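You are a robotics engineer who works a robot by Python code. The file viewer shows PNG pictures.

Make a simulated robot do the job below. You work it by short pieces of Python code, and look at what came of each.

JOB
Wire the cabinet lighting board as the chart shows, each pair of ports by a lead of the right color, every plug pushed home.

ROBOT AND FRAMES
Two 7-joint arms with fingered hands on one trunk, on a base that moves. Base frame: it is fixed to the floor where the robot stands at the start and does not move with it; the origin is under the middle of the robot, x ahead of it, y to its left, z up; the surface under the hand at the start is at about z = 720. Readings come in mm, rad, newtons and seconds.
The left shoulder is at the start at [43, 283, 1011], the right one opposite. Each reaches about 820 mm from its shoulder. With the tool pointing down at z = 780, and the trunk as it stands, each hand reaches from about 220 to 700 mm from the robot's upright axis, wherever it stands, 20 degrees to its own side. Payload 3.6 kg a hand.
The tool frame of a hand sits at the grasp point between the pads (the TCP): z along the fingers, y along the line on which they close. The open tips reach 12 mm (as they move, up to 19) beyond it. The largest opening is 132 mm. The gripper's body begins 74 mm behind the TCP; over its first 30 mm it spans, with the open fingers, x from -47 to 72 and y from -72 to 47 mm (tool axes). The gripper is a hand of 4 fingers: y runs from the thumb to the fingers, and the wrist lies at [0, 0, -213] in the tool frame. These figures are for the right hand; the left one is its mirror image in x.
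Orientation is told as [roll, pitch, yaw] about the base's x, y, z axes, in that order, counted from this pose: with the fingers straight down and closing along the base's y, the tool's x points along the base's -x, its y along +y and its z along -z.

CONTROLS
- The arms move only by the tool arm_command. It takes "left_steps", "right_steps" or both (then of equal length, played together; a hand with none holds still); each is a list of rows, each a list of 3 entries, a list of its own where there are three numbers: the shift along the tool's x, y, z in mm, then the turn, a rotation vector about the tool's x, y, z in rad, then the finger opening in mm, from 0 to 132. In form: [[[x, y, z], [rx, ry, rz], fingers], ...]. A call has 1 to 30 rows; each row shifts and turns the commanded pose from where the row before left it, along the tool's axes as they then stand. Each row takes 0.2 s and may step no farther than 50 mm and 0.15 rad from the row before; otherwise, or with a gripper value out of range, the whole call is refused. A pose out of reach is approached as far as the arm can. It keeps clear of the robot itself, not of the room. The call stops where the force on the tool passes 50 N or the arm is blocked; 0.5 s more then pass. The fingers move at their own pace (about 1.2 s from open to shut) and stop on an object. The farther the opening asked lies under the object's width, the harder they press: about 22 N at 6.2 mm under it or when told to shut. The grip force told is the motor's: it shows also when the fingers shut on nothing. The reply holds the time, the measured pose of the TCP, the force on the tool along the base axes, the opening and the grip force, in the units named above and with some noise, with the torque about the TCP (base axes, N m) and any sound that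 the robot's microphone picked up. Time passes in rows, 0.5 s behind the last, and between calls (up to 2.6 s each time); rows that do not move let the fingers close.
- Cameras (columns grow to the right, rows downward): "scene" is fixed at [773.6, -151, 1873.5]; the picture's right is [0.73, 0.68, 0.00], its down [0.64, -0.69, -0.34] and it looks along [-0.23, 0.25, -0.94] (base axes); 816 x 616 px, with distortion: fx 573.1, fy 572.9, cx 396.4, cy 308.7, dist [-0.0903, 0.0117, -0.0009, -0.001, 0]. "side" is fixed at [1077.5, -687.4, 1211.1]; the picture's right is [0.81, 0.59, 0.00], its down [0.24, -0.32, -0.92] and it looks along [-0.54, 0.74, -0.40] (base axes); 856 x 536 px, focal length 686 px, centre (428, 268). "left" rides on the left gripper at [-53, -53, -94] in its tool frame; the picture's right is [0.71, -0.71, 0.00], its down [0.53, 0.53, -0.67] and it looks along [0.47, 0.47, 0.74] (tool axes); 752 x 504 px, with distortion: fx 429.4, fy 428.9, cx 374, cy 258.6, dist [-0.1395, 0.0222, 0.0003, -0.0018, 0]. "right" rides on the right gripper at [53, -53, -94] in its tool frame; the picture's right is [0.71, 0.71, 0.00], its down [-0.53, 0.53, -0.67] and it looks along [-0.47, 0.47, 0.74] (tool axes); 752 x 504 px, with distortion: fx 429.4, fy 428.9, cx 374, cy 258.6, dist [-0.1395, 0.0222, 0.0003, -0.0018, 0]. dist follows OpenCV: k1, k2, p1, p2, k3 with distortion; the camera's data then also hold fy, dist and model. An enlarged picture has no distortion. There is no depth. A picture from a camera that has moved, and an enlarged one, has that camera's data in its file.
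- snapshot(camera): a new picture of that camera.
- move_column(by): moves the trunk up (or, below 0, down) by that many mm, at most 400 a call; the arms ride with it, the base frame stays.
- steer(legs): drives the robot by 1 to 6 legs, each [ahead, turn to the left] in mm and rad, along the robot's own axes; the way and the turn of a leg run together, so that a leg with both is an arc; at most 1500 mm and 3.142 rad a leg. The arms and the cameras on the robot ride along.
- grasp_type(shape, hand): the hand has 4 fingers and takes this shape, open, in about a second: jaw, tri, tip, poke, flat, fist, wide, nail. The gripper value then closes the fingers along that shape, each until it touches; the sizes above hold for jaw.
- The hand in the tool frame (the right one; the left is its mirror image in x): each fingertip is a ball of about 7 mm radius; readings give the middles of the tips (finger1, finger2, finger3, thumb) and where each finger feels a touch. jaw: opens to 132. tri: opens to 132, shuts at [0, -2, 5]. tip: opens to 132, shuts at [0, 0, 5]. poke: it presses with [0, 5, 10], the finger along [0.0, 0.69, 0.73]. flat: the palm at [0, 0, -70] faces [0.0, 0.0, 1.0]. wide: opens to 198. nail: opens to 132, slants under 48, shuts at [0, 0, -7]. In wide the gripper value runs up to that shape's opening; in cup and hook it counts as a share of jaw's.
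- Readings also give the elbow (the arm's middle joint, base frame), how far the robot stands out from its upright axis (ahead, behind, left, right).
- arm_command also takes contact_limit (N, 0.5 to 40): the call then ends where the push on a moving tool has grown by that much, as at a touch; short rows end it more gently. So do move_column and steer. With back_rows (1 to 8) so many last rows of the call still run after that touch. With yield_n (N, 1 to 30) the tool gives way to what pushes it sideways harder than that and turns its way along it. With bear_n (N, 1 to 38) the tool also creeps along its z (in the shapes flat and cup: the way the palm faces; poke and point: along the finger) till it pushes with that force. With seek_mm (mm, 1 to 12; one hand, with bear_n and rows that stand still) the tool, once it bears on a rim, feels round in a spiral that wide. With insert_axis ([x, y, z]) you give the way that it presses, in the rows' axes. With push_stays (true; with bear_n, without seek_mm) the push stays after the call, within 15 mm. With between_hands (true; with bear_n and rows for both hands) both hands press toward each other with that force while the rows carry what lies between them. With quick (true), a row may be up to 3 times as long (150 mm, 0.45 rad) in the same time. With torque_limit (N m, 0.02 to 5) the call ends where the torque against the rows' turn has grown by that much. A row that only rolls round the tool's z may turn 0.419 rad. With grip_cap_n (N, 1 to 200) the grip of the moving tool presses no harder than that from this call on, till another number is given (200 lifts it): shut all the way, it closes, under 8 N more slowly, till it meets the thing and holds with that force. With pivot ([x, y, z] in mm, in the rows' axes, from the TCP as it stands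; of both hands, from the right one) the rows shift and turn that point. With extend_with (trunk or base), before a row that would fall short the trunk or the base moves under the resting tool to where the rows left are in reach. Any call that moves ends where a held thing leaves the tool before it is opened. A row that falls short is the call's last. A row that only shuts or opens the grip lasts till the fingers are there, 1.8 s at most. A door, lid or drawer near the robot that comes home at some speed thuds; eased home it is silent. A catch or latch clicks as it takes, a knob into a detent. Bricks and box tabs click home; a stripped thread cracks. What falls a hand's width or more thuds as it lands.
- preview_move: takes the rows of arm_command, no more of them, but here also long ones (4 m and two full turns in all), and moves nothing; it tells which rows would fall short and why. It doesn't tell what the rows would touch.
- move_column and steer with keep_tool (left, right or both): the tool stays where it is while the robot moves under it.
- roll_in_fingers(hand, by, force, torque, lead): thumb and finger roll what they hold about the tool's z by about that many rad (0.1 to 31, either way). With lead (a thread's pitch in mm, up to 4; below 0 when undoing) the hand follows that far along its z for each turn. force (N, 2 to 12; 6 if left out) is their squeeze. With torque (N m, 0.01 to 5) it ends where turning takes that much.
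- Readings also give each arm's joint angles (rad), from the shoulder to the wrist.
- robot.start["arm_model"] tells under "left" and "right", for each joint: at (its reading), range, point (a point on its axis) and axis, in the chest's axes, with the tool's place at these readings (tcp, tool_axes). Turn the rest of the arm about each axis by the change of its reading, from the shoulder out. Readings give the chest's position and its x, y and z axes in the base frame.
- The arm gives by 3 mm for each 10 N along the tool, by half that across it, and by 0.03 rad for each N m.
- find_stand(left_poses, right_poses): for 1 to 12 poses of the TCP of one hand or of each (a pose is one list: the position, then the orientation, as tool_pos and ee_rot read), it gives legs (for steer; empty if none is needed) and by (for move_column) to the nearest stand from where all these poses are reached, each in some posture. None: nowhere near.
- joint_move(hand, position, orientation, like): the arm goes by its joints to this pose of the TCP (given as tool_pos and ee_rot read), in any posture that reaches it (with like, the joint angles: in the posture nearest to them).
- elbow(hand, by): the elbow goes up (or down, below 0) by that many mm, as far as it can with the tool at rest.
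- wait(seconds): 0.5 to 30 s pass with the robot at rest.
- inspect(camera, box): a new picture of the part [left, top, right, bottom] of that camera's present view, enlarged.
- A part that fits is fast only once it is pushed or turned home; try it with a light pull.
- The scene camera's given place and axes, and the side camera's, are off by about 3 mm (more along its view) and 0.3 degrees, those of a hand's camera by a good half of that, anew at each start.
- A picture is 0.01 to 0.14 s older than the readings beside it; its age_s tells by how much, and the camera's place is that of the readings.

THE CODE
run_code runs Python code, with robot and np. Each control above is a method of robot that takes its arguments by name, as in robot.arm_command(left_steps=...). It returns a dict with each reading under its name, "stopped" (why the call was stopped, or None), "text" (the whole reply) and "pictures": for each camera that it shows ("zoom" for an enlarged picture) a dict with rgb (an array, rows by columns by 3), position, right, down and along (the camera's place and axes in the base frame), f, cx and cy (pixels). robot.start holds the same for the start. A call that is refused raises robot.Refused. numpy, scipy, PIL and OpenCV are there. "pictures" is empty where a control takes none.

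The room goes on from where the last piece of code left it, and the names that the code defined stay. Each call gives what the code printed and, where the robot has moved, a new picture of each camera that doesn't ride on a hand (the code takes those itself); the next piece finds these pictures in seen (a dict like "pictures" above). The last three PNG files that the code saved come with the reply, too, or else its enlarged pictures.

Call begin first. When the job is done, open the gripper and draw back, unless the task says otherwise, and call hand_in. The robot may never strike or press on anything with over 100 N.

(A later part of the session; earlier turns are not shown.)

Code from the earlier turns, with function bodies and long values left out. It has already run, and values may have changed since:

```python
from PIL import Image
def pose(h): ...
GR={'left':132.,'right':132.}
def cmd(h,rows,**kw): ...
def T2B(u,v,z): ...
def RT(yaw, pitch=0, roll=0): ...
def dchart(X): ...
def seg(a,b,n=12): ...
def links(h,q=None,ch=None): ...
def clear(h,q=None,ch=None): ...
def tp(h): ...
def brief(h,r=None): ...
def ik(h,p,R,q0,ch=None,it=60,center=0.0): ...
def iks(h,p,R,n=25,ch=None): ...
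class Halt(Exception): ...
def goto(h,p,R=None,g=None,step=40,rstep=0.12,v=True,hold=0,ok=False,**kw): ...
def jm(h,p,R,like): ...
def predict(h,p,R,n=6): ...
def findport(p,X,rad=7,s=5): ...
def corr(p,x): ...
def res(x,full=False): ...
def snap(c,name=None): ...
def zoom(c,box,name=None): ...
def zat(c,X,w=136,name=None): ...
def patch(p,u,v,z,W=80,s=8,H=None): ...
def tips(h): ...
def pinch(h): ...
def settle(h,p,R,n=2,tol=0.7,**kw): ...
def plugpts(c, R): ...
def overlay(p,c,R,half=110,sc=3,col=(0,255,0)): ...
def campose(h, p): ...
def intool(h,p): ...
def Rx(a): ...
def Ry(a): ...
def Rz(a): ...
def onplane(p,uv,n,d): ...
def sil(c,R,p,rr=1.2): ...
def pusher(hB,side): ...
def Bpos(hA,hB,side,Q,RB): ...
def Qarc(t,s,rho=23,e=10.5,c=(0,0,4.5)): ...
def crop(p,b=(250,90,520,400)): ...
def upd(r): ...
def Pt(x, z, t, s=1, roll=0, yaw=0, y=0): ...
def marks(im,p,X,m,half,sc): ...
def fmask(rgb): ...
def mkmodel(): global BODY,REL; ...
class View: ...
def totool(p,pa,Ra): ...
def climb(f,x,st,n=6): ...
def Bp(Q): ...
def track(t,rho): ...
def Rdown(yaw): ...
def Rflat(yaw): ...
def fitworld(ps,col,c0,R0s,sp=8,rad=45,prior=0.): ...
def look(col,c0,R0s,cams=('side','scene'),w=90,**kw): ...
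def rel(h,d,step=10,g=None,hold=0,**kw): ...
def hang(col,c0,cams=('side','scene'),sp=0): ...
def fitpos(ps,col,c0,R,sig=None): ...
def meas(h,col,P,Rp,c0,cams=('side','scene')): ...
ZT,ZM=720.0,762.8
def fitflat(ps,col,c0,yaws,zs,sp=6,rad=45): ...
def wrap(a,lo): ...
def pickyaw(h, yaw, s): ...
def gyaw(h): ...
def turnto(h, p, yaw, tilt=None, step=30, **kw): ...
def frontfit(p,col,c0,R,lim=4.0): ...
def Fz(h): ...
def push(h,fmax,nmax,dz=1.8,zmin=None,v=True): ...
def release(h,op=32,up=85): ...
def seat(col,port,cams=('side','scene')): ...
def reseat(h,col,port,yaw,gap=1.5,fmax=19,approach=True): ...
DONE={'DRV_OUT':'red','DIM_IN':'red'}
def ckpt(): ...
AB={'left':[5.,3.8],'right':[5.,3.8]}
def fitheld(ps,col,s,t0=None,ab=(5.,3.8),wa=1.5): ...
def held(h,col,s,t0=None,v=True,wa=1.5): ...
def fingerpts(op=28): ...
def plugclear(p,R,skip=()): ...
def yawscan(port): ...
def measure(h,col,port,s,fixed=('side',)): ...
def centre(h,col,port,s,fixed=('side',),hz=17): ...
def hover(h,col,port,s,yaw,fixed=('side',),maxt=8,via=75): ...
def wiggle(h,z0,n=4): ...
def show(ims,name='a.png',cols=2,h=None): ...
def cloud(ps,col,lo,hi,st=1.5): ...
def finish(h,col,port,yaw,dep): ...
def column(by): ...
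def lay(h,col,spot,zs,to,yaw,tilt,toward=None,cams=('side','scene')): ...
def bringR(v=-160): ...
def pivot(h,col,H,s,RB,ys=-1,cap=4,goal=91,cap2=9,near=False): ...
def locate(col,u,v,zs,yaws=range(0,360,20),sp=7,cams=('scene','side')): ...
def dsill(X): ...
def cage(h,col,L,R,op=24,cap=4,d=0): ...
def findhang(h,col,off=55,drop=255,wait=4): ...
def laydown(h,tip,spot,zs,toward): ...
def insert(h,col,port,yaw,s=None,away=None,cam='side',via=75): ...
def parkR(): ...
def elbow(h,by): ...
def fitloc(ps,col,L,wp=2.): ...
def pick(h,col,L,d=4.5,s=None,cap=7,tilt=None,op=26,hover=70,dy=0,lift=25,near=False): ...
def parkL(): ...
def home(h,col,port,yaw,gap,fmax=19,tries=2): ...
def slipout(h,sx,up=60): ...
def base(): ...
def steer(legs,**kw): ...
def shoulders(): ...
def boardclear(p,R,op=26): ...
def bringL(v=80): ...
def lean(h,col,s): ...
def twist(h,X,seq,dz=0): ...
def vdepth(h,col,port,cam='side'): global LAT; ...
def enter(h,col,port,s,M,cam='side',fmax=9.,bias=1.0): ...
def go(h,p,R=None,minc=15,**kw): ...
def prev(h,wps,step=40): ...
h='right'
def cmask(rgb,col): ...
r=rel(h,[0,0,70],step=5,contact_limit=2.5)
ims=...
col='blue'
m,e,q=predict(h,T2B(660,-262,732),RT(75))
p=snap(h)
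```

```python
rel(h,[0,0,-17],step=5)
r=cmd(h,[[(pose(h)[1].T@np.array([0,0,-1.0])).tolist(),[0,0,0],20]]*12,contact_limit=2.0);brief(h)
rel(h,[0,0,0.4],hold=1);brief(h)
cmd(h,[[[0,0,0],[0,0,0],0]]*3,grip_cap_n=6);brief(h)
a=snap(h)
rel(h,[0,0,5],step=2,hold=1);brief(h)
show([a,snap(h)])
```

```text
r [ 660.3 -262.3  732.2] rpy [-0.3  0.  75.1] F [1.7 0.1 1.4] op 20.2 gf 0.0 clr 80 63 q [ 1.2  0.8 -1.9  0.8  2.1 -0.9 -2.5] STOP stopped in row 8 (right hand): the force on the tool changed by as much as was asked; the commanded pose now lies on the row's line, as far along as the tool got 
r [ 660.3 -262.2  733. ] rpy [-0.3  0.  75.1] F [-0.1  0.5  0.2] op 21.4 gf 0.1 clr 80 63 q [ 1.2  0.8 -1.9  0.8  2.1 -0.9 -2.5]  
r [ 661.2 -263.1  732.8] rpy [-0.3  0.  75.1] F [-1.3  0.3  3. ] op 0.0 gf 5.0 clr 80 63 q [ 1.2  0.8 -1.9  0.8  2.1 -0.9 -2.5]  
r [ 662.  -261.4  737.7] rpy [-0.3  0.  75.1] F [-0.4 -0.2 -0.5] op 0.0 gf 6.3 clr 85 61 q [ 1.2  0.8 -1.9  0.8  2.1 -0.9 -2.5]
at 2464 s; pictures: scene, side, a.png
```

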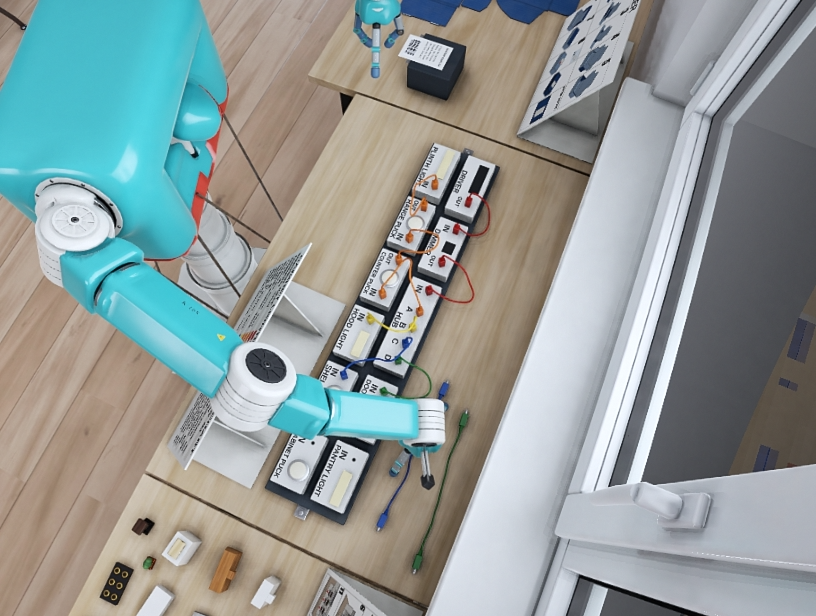

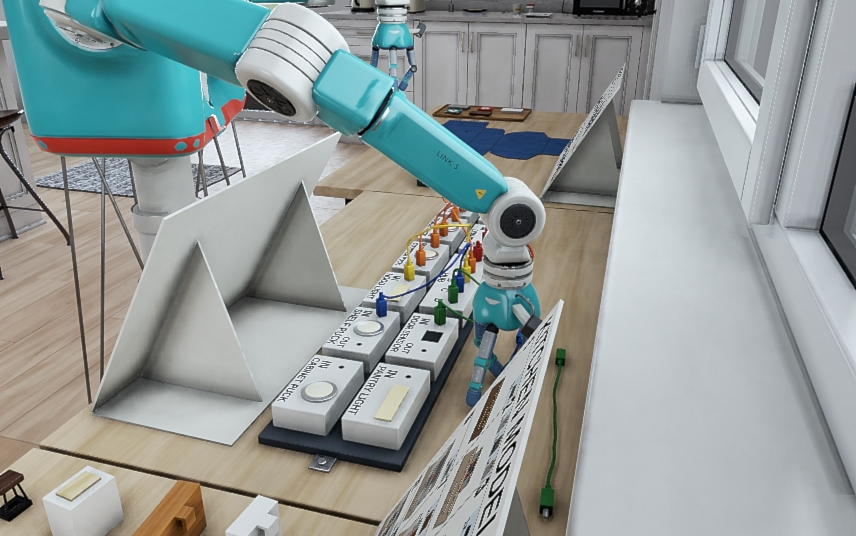

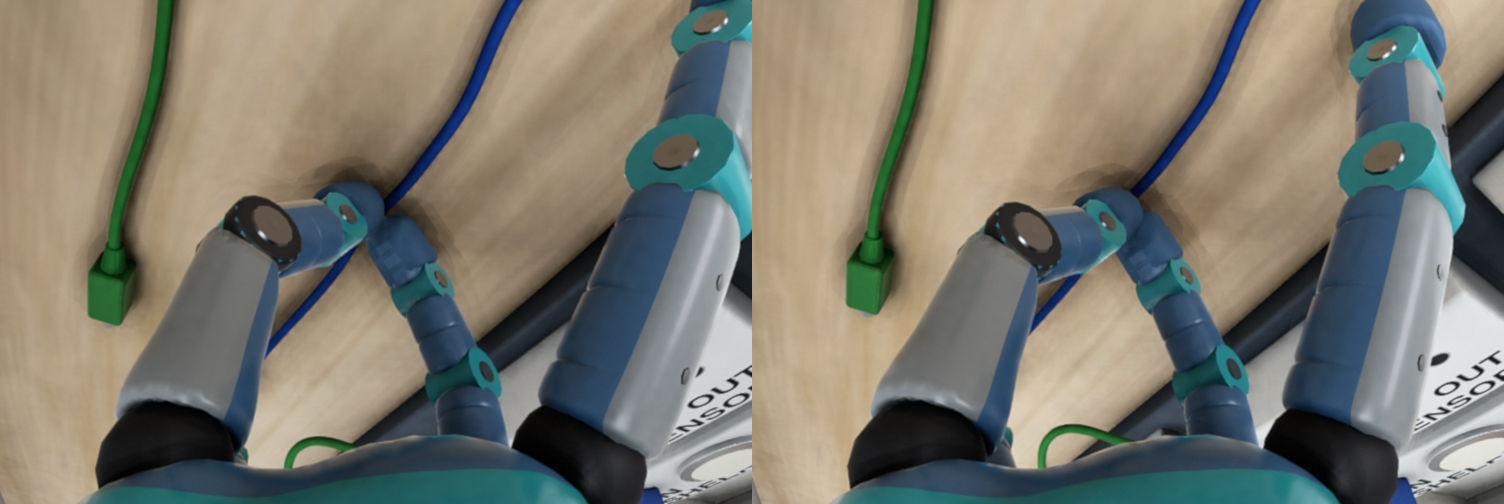

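```python
r=cmd(h,[[(pose(h)[1].T@np.array([0,0,-0.8])).tolist(),[0,0,0],0]]*12,contact_limit=1.5);brief(h)
R=pose(h)[1];d=R.T@(T2B(0.3,-3,0))
r=cmd(h,[[d.tolist(),[0,0,0],0]]*10,bear_n=2);brief(h)
p=snap(h);show([p,zat('scene',T2B(660,-230,730),200)])
```

```text
r [ 661.4 -260.2  734.2] rpy [-0.3  0.  75.1] F [ 0.8 -0.3  1.8] op 0.0 gf 5.4 clr 81 63 q [ 1.2  0.8 -1.9  0.8  2.1 -0.9 -2.5] STOP stopped in row 8 (right hand): the force on the tool changed by as much as was asked; the commanded pose now lies on the row's line, as far along as the tool got 
r [ 664.5 -290.7  733.3] rpy [-0.3  0.1 75.2] F [0.8 1.3 1.7] op 0.0 gf 5.8 clr 76 60 q [ 1.2  0.9 -1.9  0.8  2.1 -0.9 -2.6]
at 2469 s; pictures: scene, side, a.png
```

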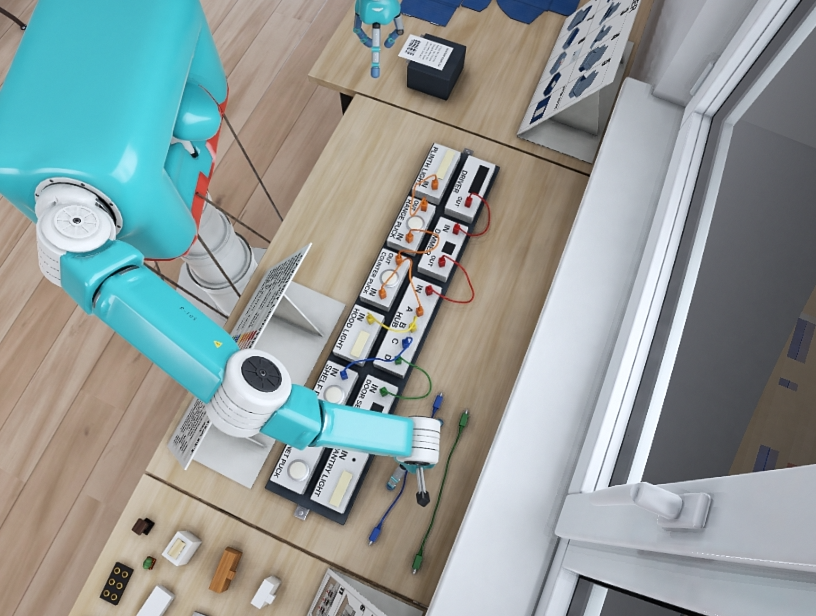

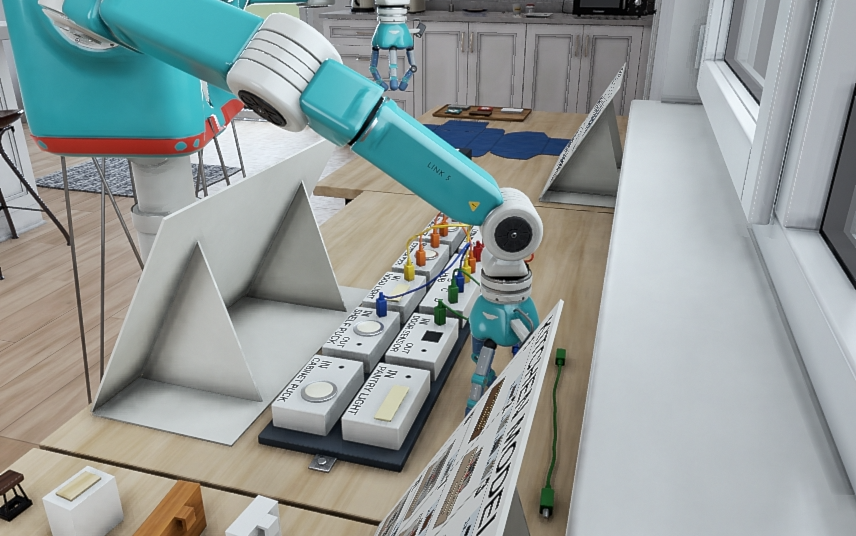

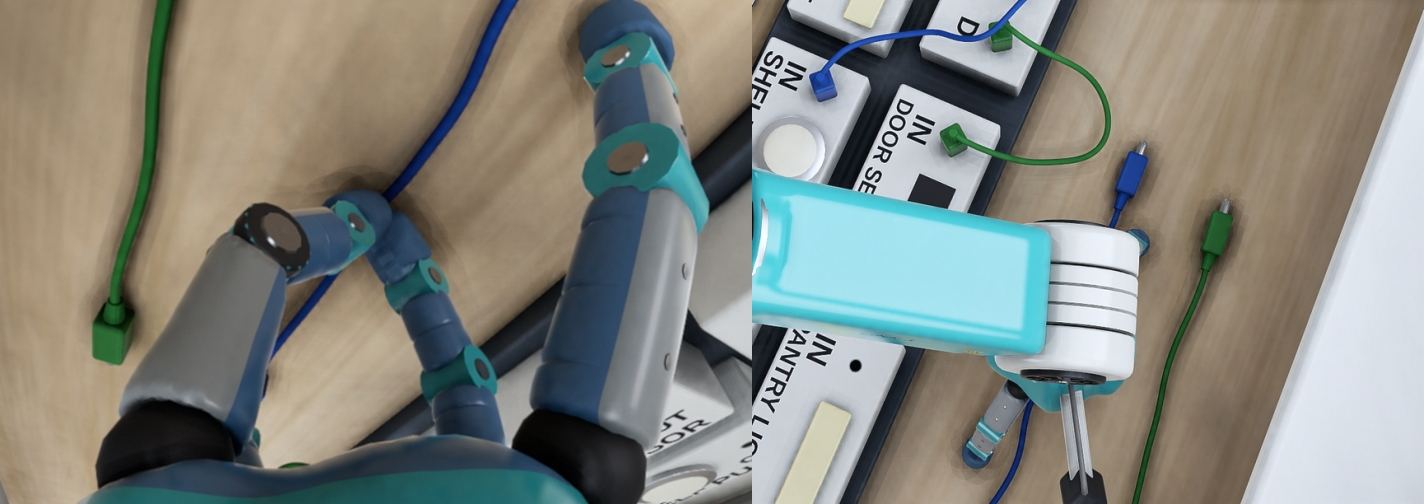

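```python
R=pose(h)[1];d=R.T@(T2B(0.55,-3,0))
r=cmd(h,[[d.tolist(),[0,0,0],0]]*16,bear_n=2);brief(h)
rel(h,[0,0,25],step=6);go(h,T2B(660,-380,830),RT(88),g=22,step=15)
L=locate(col,672,-226,ZT,yaws=[70,80,90,100,110],sp=5,cams=('scene',))
show(L['ims']+[zat('scene',T2B(660,-330,730),260)])
```

```text
r [ 672.3 -339.6  733. ] rpy [-0.3 -0.1 75.1] F [-0.5  0.9  3. ] op 0.0 gf 5.8 clr 60 53 q [ 1.1  0.9 -1.8  0.6  2.1 -1.  -2.7]  
r [ 660.9 -380.7  830.6] rpy [ 0.2  0.1 88.1] F [ 0.4 -0.3 -0.2] op 22.8 gf 0.2 clr 127 35 q [ 1.3  1.2 -1.7  1.   2.  -1.1 -2.8]  
flat [ 669.5 -226.6  726.2] yaw 94.4 405
  clear [(-20, 42), (-10, 42), (0, 44), (10, 49), (20, 50)]
at 2475 s; pictures: scene, side, a.png
```

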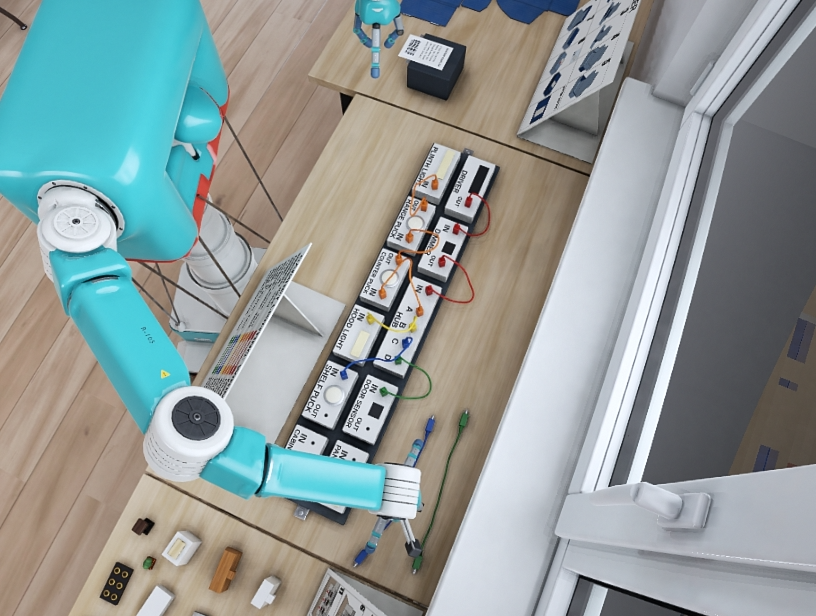

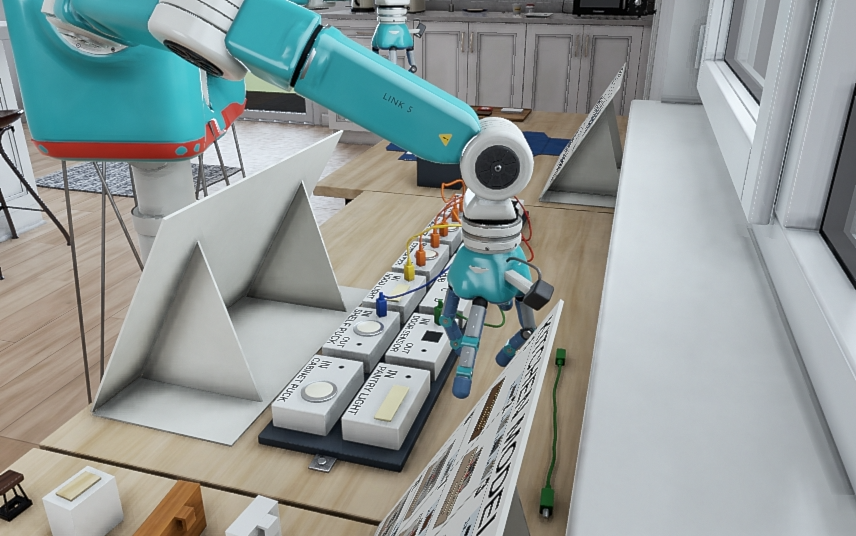

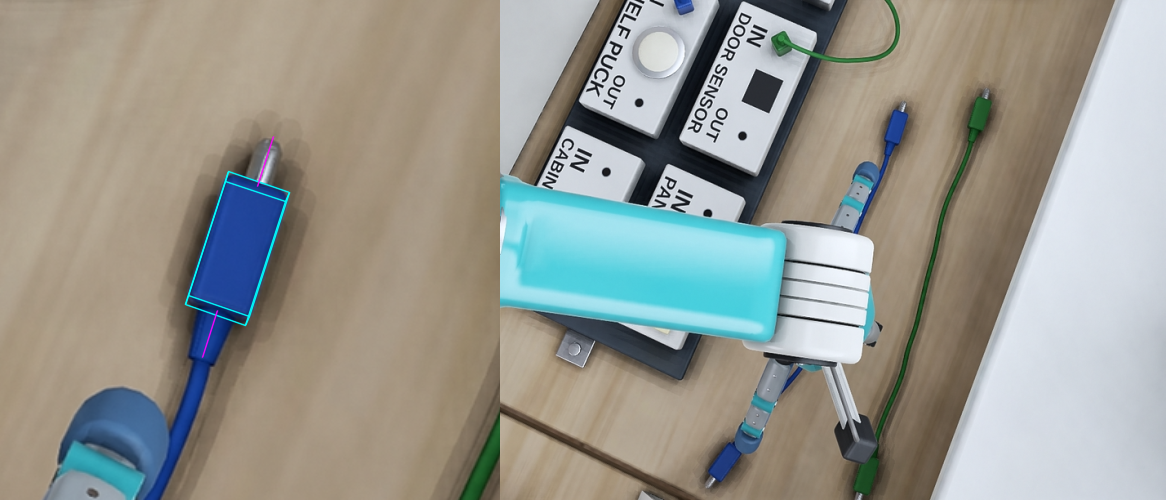

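```python
GR[h]=22
go(h,T2B(674,-245,800),RT(82),step=15)
H=pick(h,col,L,d=5.5,op=22,dy=-12,near=True);brief(h)
show(H['ims']+[snap(h),zat('side',T2B(640,-220,790),200)],h=480)
```

```text
r [ 672.6 -246.5  799.3] rpy [ 0.3  0.2 82. ] F [ 0.6 -0.2  0. ] op 22.8 gf 0.0 clr 102 29 q [ 1.3  0.9 -1.7  0.9  1.9 -1.1 -2.5]  
  clearance to plugs 44
  loc [ 668.4 -225.5  726.2] yaw 94.6 354
  loc [ 668.1 -225.7  726.2] yaw 95.1 345
  touch at 12.9 held [ 3.   2.9 -2.6  0.9 -2.1 -3.3] tip [-26.1   2.2   2.2] 319 op 10.3
r [ 668.1 -230.1  756.6] rpy [ 0.1 -0.1 82.6] F [ 0.2 -0.6 -0.2] op 10.3 gf 6.8 clr 73 39 q [ 1.2  0.9 -1.7  0.9  1.9 -1.1 -2.5]
at 2486 s; pictures: scene, side, a.png
```

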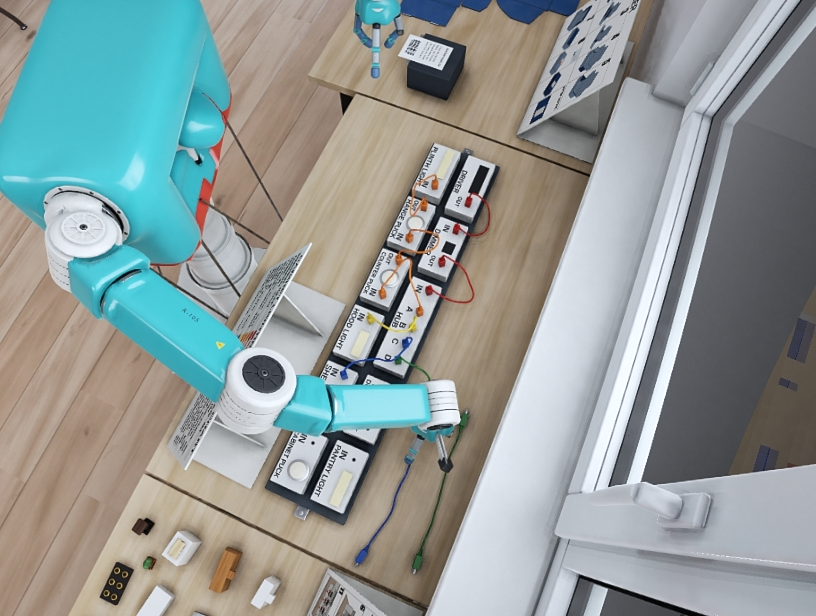

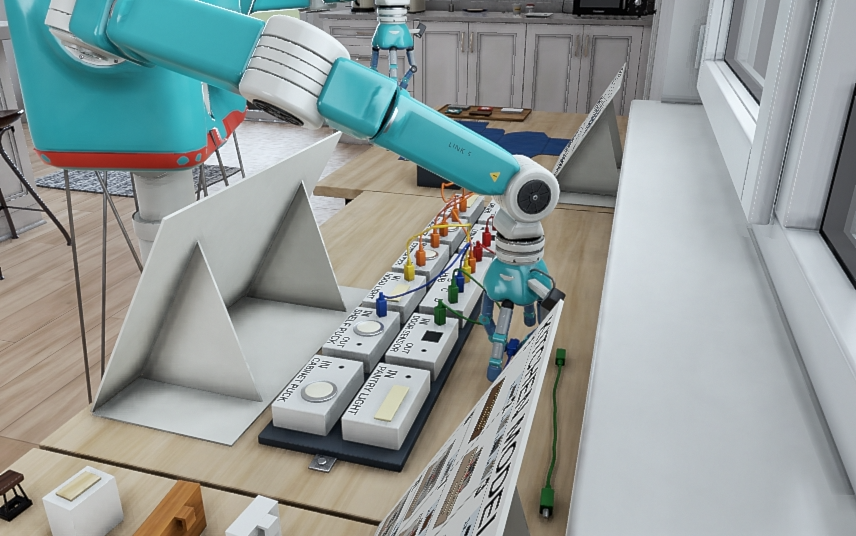

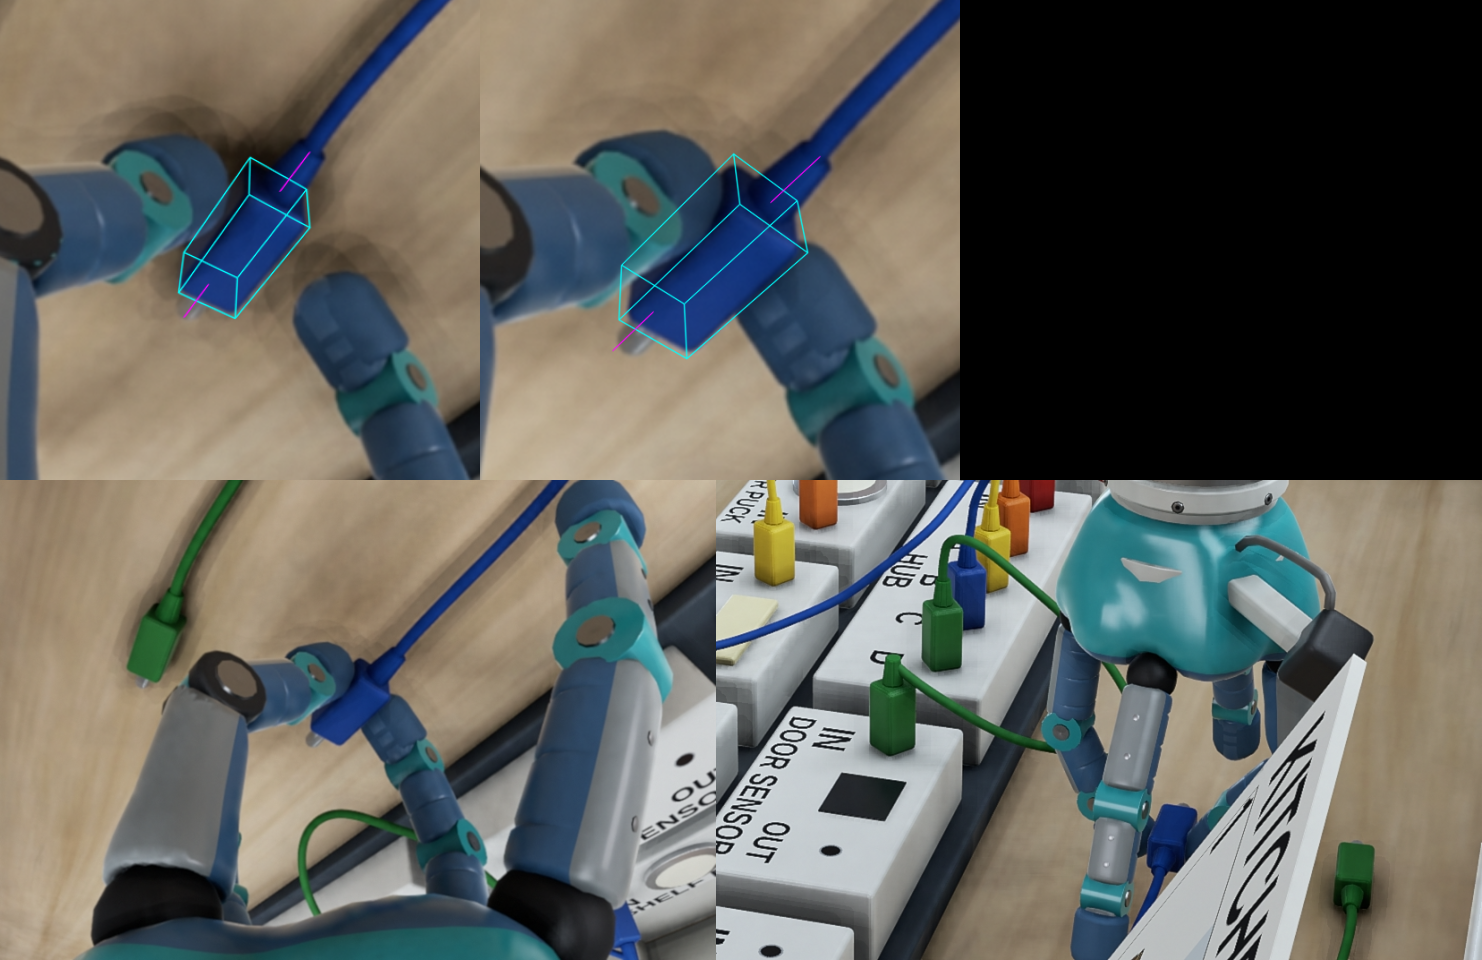

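```python
r=rel(h,[0,-5,60],step=6,contact_limit=3);assert not r['stopped']
go(h,T2B(660,-290,900),RT(85),step=12,v=False)
go(h,T2B(648,-375,1000),RT(85),step=8,v=False)
go(h,T2B(640,-385,1095),RT(85),step=8)
upd(robot.wait(seconds=2))
go(h,T2B(545,-350,1100),RT(80),step=6)
H=held(h,col,-1,0)
show(H['ims']+[zat('side',T2B(560,-380,900),330)],h=480)
```

```text
r [ 639.6 -384.2 1094.4] rpy [ 0.2  0.1 84.9] F [ 0.5  0.4 -0.3] op 10.4 gf 7.3 clr 188 176 q [ 1.8  1.5 -1.6  1.1  1.9 -1.7 -2.7]  
r [ 545.8 -350.8 1099.9] rpy [-0.5  0.3 80.4] F [ 0.7  0.5 -0.2] op 10.1 gf 7.1 clr 190 248 q [ 1.8  1.7 -1.6  1.7  1.9 -1.7 -2.3]  
held [  2.4   2.4 -11.4   0.7  -2.3  -1.4] tip [-25.4   1.3  -2.2] 358 op 10.1
at 2505 s; pictures: scene, side, a.png
```

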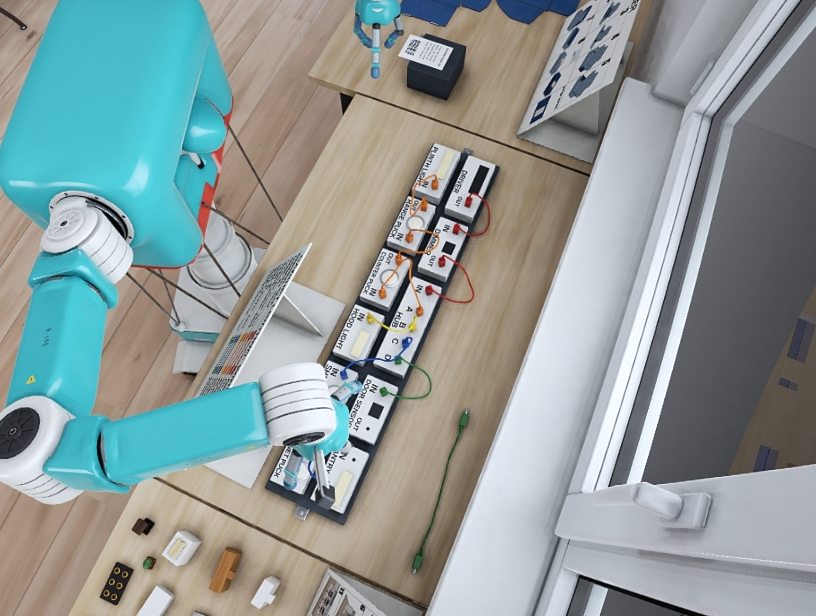

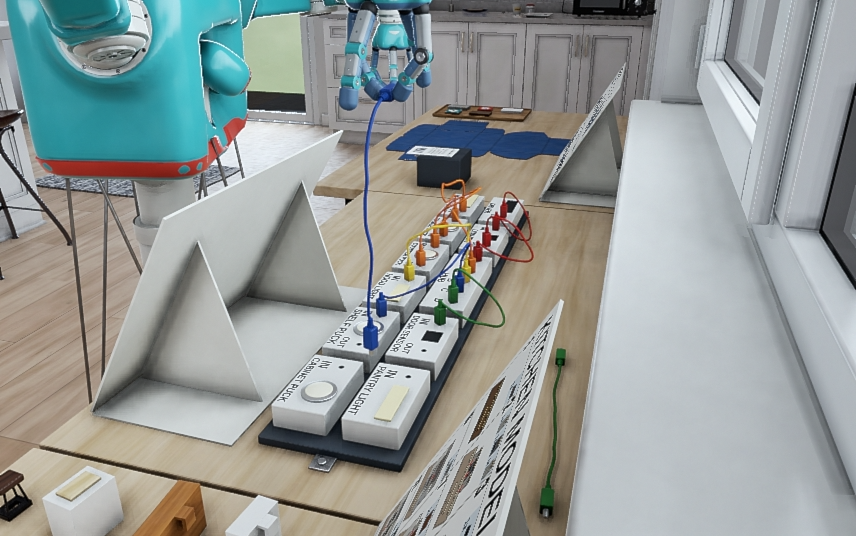

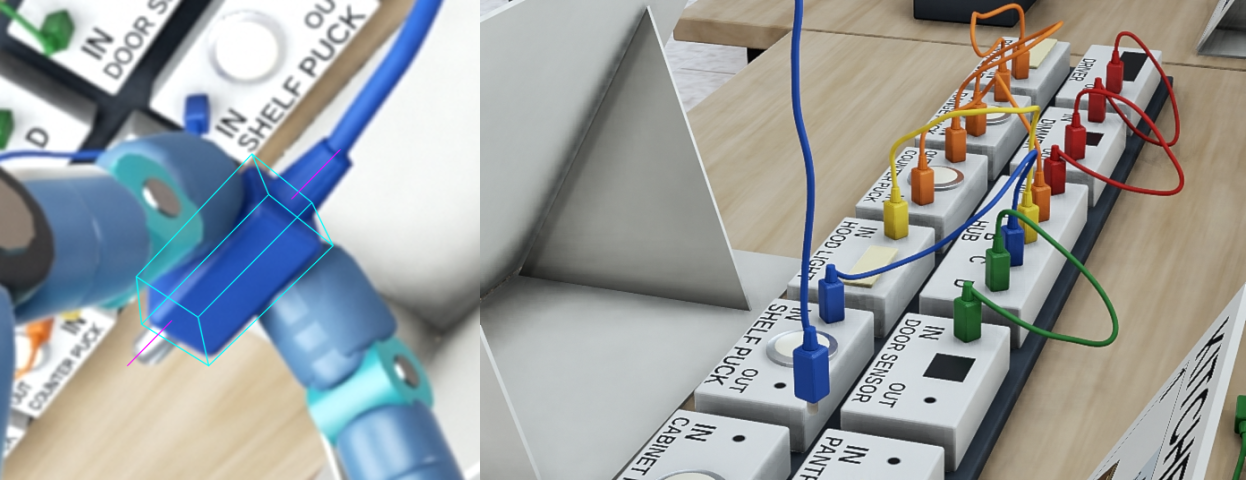

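```python
b=base();steer([[0,-b[2]-0.4]],keep_tool='right');b=base();steer([[33-b[0],0]],keep_tool='right');print(shoulders());brief('left');brief('right')
go(h,T2B(545,-345,1085),RT(80),step=5)
F=findhang(h,col,off=46,drop=252);show(F['ims'])
```

```text
base [ 1.7  2.4 -0. ] None None
base [29.9  0.4 -0.1] None None
[array([  77.,  279., 1147.]), array([  78., -275., 1159.])]
l [440.5 285.1 978.4] rpy [-0.1  0.3 90.5] F [-0.2  0.3 -0.2] op 19.2 gf 0.1 clr 304 283 q [ 1.2  1.2 -0.9  2.  -1.5  1.7  1.1]  
r [ 545.5 -350.9 1096.8] rpy [-0.6  0.1 80.2] F [-0.1 -0.5 -1.5] op 10.0 gf 7.0 clr 188 247 q [ 1.8  1.2 -1.5  1.4  1.9 -1.7 -2.4]  
r [ 544.8 -345.5 1085.8] rpy [ 0.2 -0.1 80.1] F [ 0.3  0.4 -0.6] op 10.1 gf 7.1 clr 181 239 q [ 1.8  1.2 -1.5  1.4  1.9 -1.7 -2.4]  
plug c [ 544.2 -407.2  833. ] tip [ 544.1 -407.5  810. ] axis [  -1.   -1. -100.] 277
  hang offset [  -0.5  -61.9 -274.3]
at 2517 s; pictures: scene, side, a.png
```

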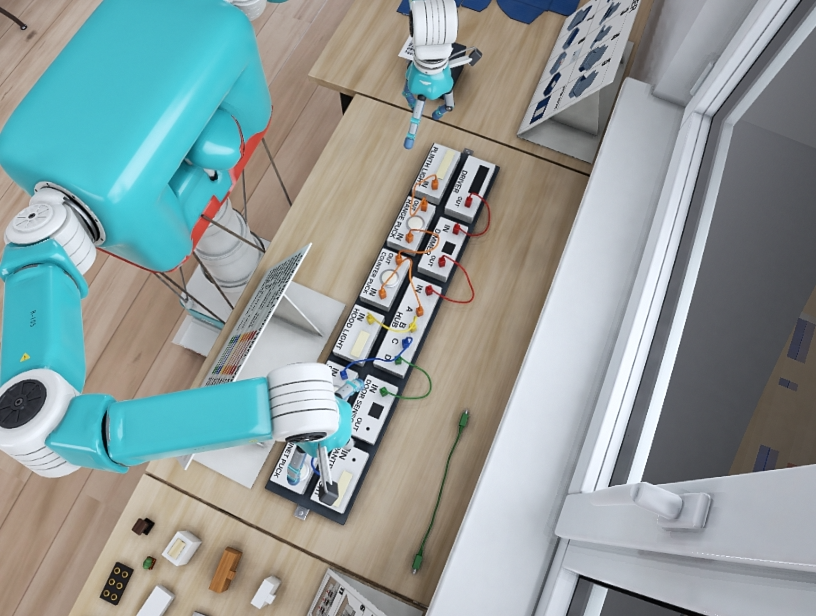

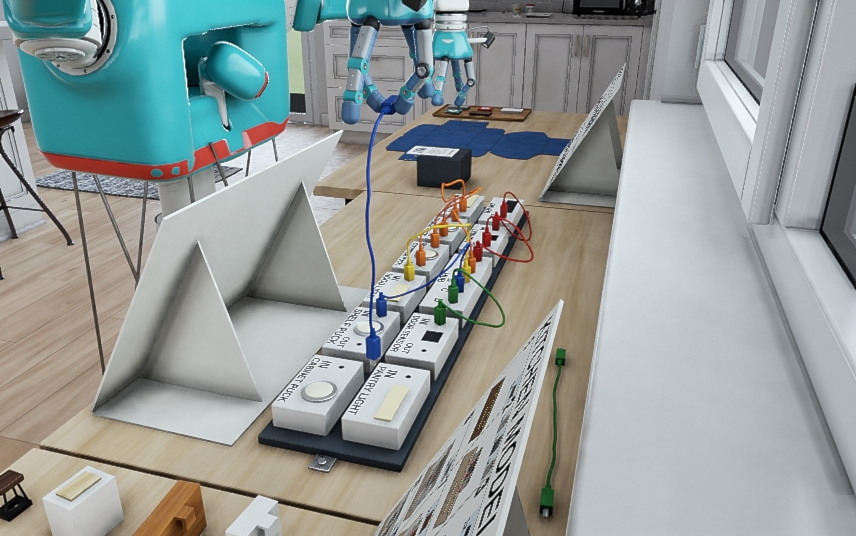

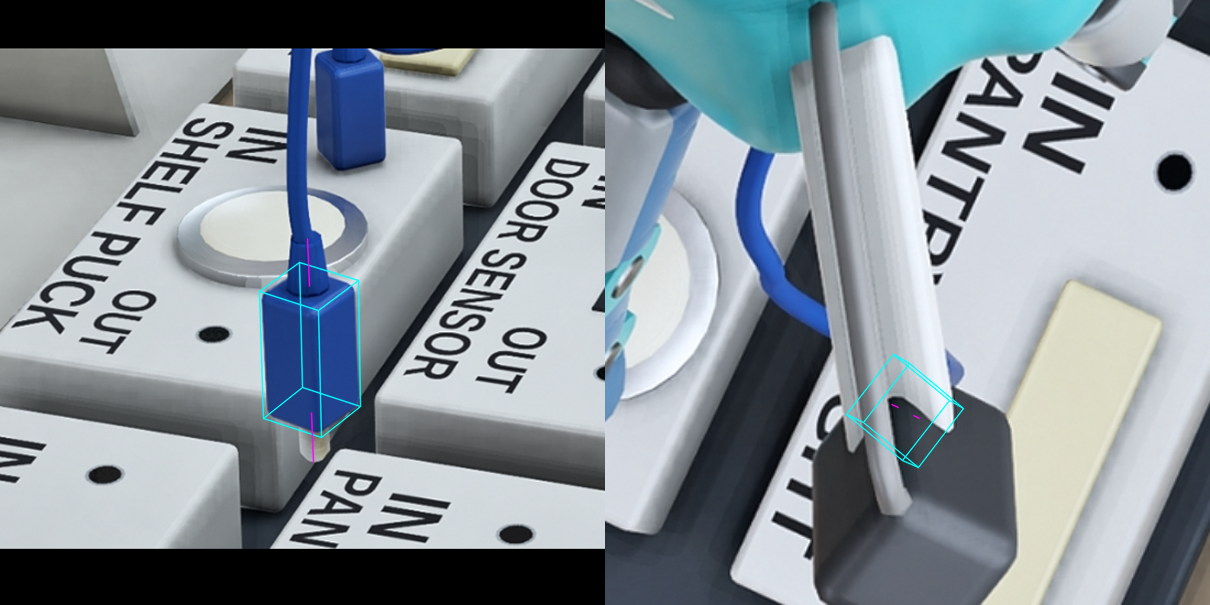

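```python
laydown(h,T2B(540,-399,805),T2B(536,-393,ZM),ZM,T2B(536,-100,ZM));brief(h)
show([zat('side',T2B(540,-330,830),260),zat('scene',T2B(540,-330,800),180)])
```

```text
r [ 542.9 -243.5  982.9] rpy [ 0.2  0.  80.1] F [-0.9 -0.1  0.9] op 10.1 gf 7.2 clr 130 196 q [ 1.7  1.  -1.6  1.6  1.8 -1.4 -2.1]
at 2529 s; pictures: scene, side, a.png
```

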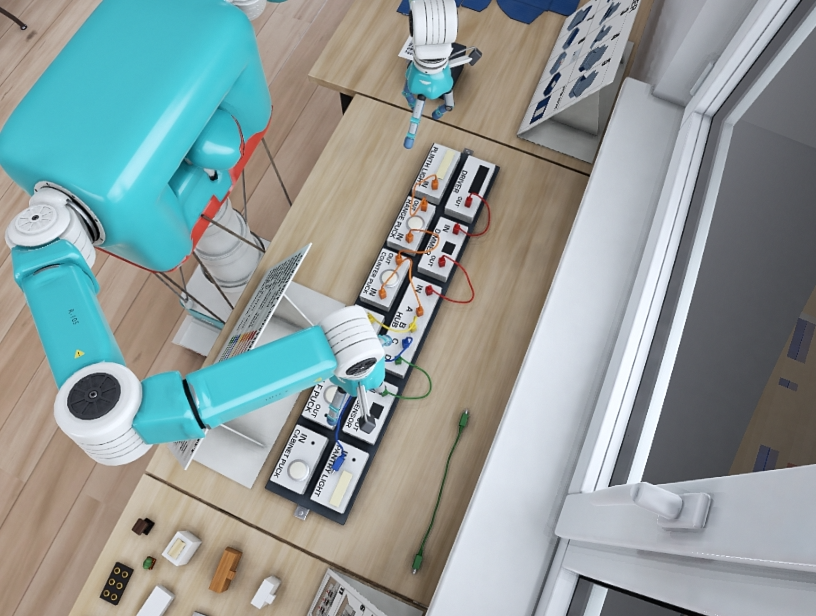

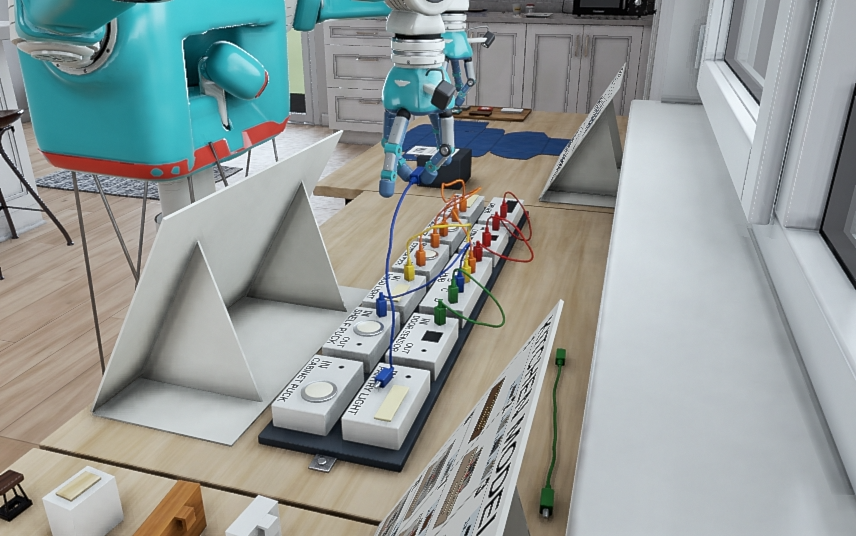

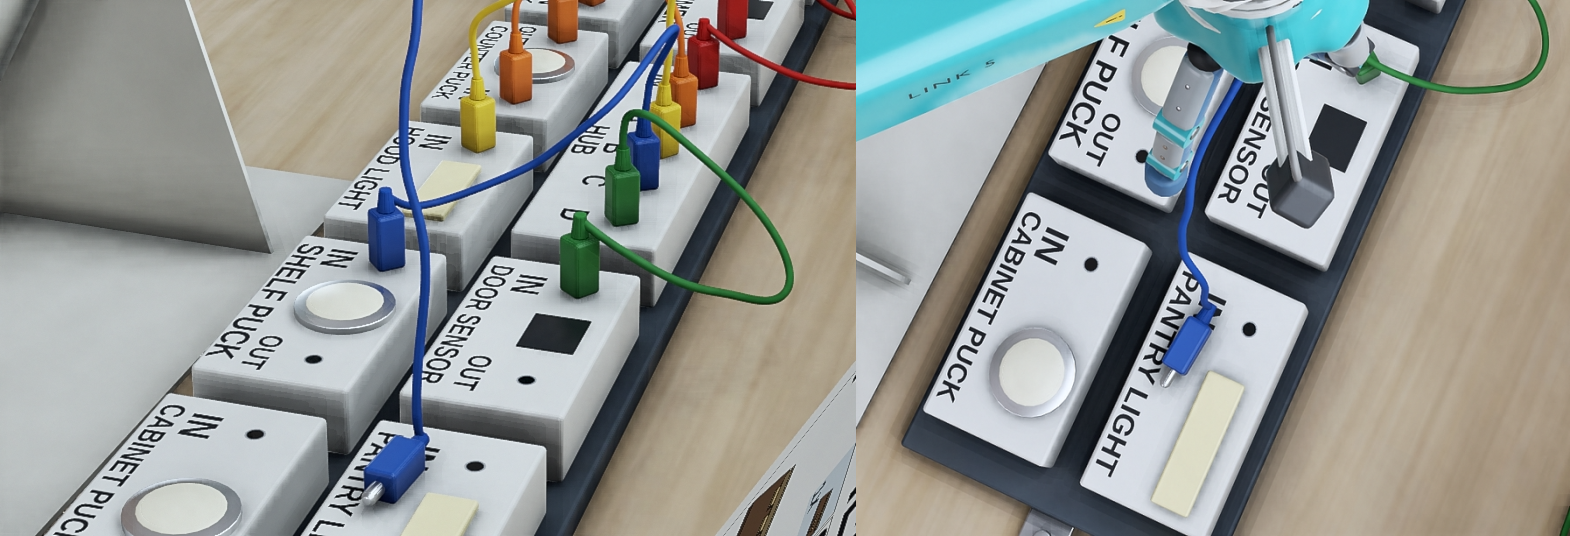

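```python
go(h,T2B(530,-225,935),RT(65)@Rx(-12),step=8,rstep=0.07,v=False)
go(h,T2B(515,-203,897),RT(25)@Rx(-40),step=6,rstep=0.07)
H=held(h,col,-1,0)
show(H['ims']+[snap(h),zat('side',T2B(540,-290,830),280),zat('scene',T2B(540,-300,800),180)],h=480)
```

```text
r [ 517.2 -205.6  898.2] rpy [40.3 -0.2 24.8] F [-0.6 -0.1  0.3] op 10.0 gf 6.9 clr 89 178 q [ 1.3  1.  -1.5  1.3  2.4 -1.2 -1.6]  
held [  2.5   2.3 -11.1   0.9  -1.7  -1. ] tip [-25.5   1.3  -2.2] 344 op 10.0
at 2534 s; pictures: scene, side, a.png
```

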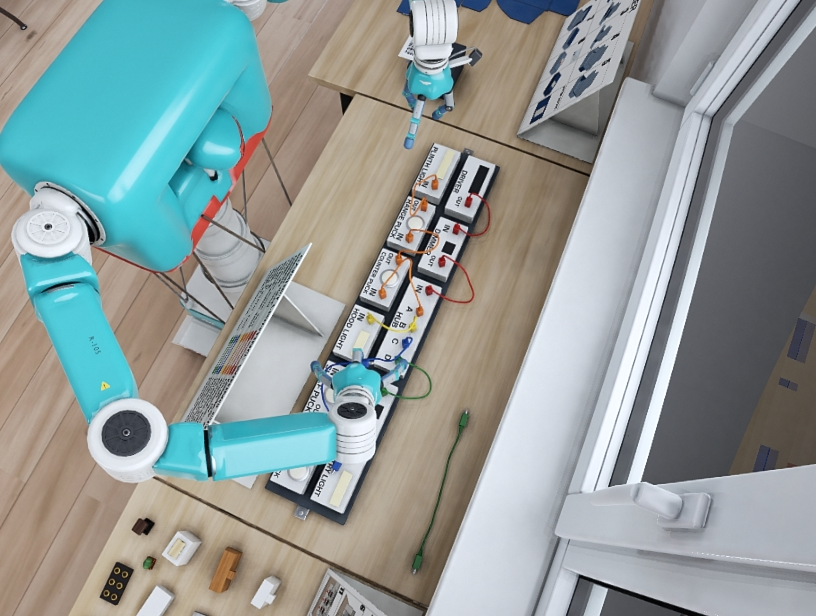

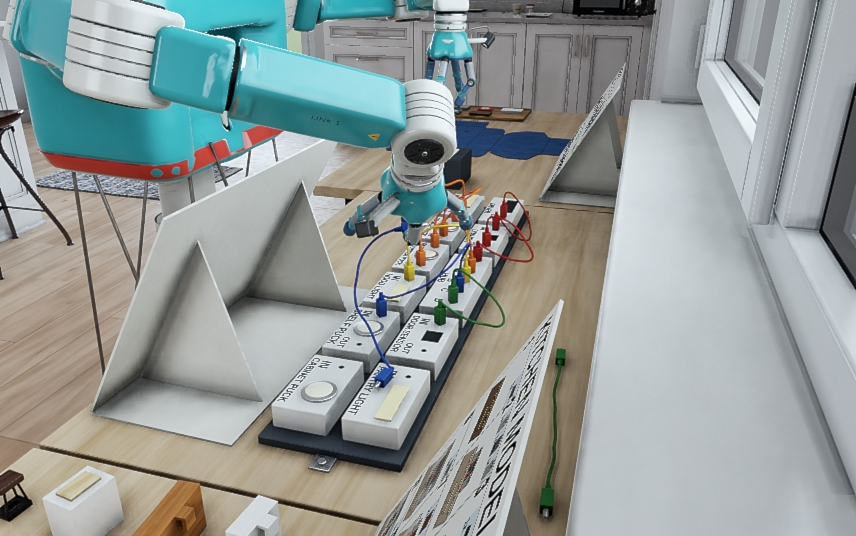

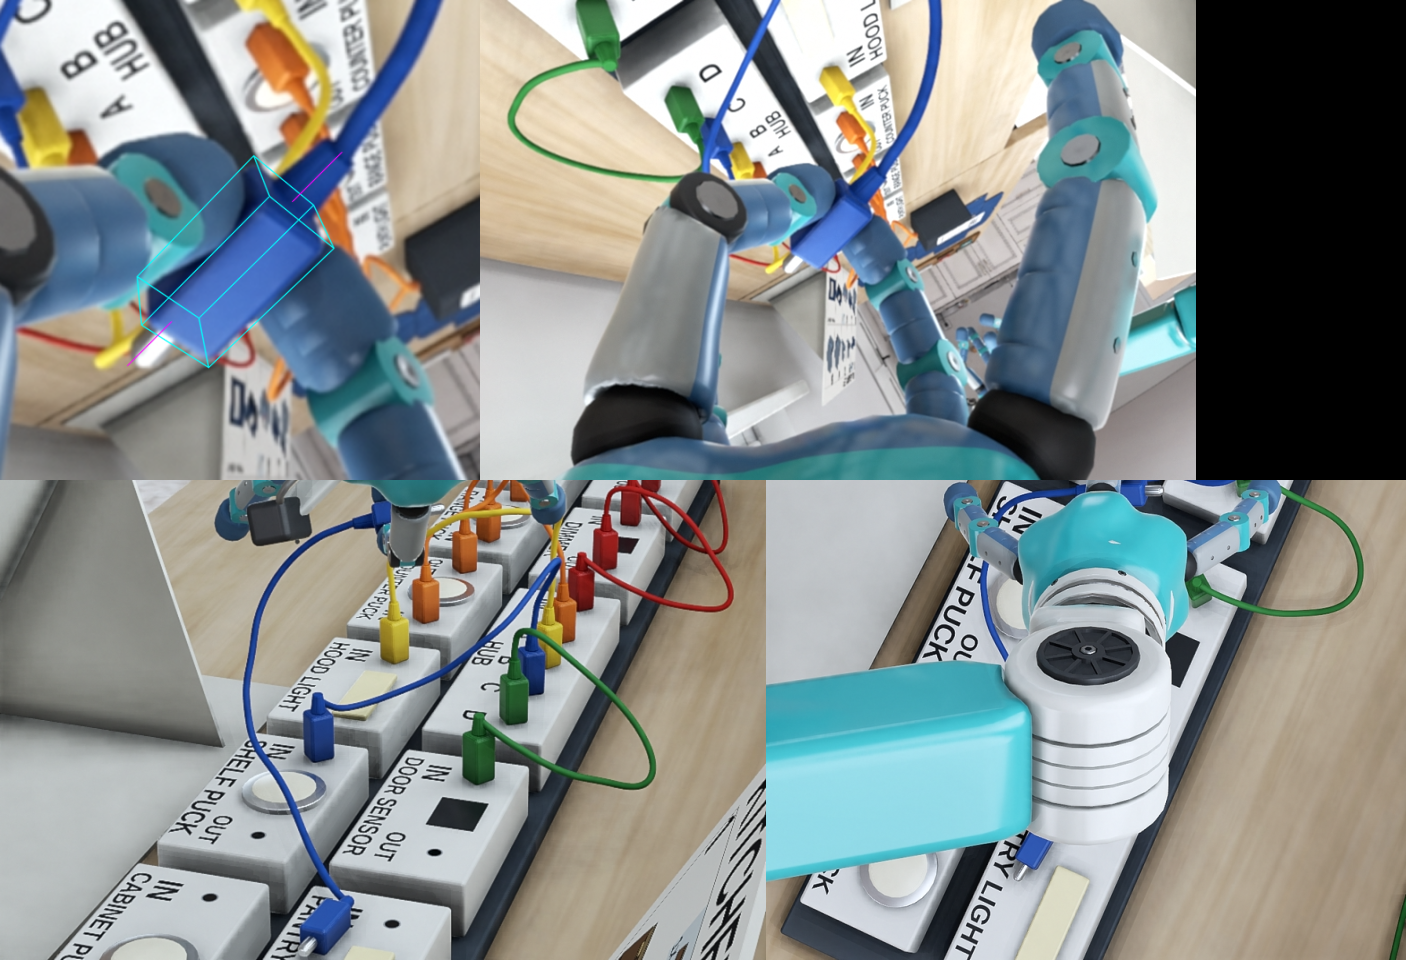

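```python
AB[h]=[4.3,3.0];GR['left']=20
turnto('left',T2B(490,90,985),112);go('left',T2B(490,-20,955),RT(115),step=25)
H=held(h,col,-1,0)
H=pivot(h,col,H,-1,RT(115),ys=1);brief('left');brief(h)
parkL()
show(H['seq'],cols=5,h=330)
```

```text
l [489.1 -20.5 955.1] rpy [  0.1   0.1 114.7] F [-0.2  0.2  0.1] op 19.2 gf 0.0 clr 76 243 q [ 1.6  0.3 -1.2  1.3 -1.6  1.7  1.8]  
held [ 2.8  2.5 -9.6  1.  -2.4 -1.4] tip [-25.9   1.6  -1.4] 340 op 10.0
l [ 503.8 -109.2  914.3] rpy [  0.1  -0.1 115.3] F [-0.5 -1.3 -1.1] op 19.2 gf 0.1 clr 85 226 q [ 1.6 -0.  -1.2  0.8 -1.7  1.6  1.6]  SHORT
Traceback (most recent call last):
  File "code221", line 4, in <module>
    H=pivot(h,col,H,-1,RT(115),ys=1);brief('left');brief(h)
  File "code83", line 12, in pivot
    go(b,Bq(q0),RB,step=10,v=False,contact_limit=6)
    ~~^^^^^^^^^^^^^^^^^^^^^^^^^^^^^^^^^^^^^^^^^^^^^
  File "code175", line 7, in go
    return goto(h,p,R,**kw)
  File "code18", line 13, in goto
    if bad: raise Halt(r['text'][-500:])
            ^^^^^^^^^^^^^^^^^^^^^^^^^^^^
Halt: 3, -10.0, 4.3]]
right_touch: [-, [-0.1, 6.8, 5.2], -, [0.2, -6.0, 4.8]]
right_joint angles: [1.349, 1.004, -1.466, 1.349, 2.377, -1.246, -1.628]
right_elbow: [466.3, -325.7, 1144.1]
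left joints allow a turn about the tool's z of: [4.538, -1.396]
trunk travel left (down, up): [-412.0, 264.0]
robot x, y, heading: [27.9, 10.5, 0.342]
stands out: [596.0, 261.0, 358.0, 538.0]
chest position: [36.8, 14.5, 1132.5]
chest axes: [[0.9411, 0.3363, -0.0352], [-0.3365, 0.9417, 0.0], [0.0331, 0.0119, 0.9994]]
at 2541 s; pictures: scene, side
```

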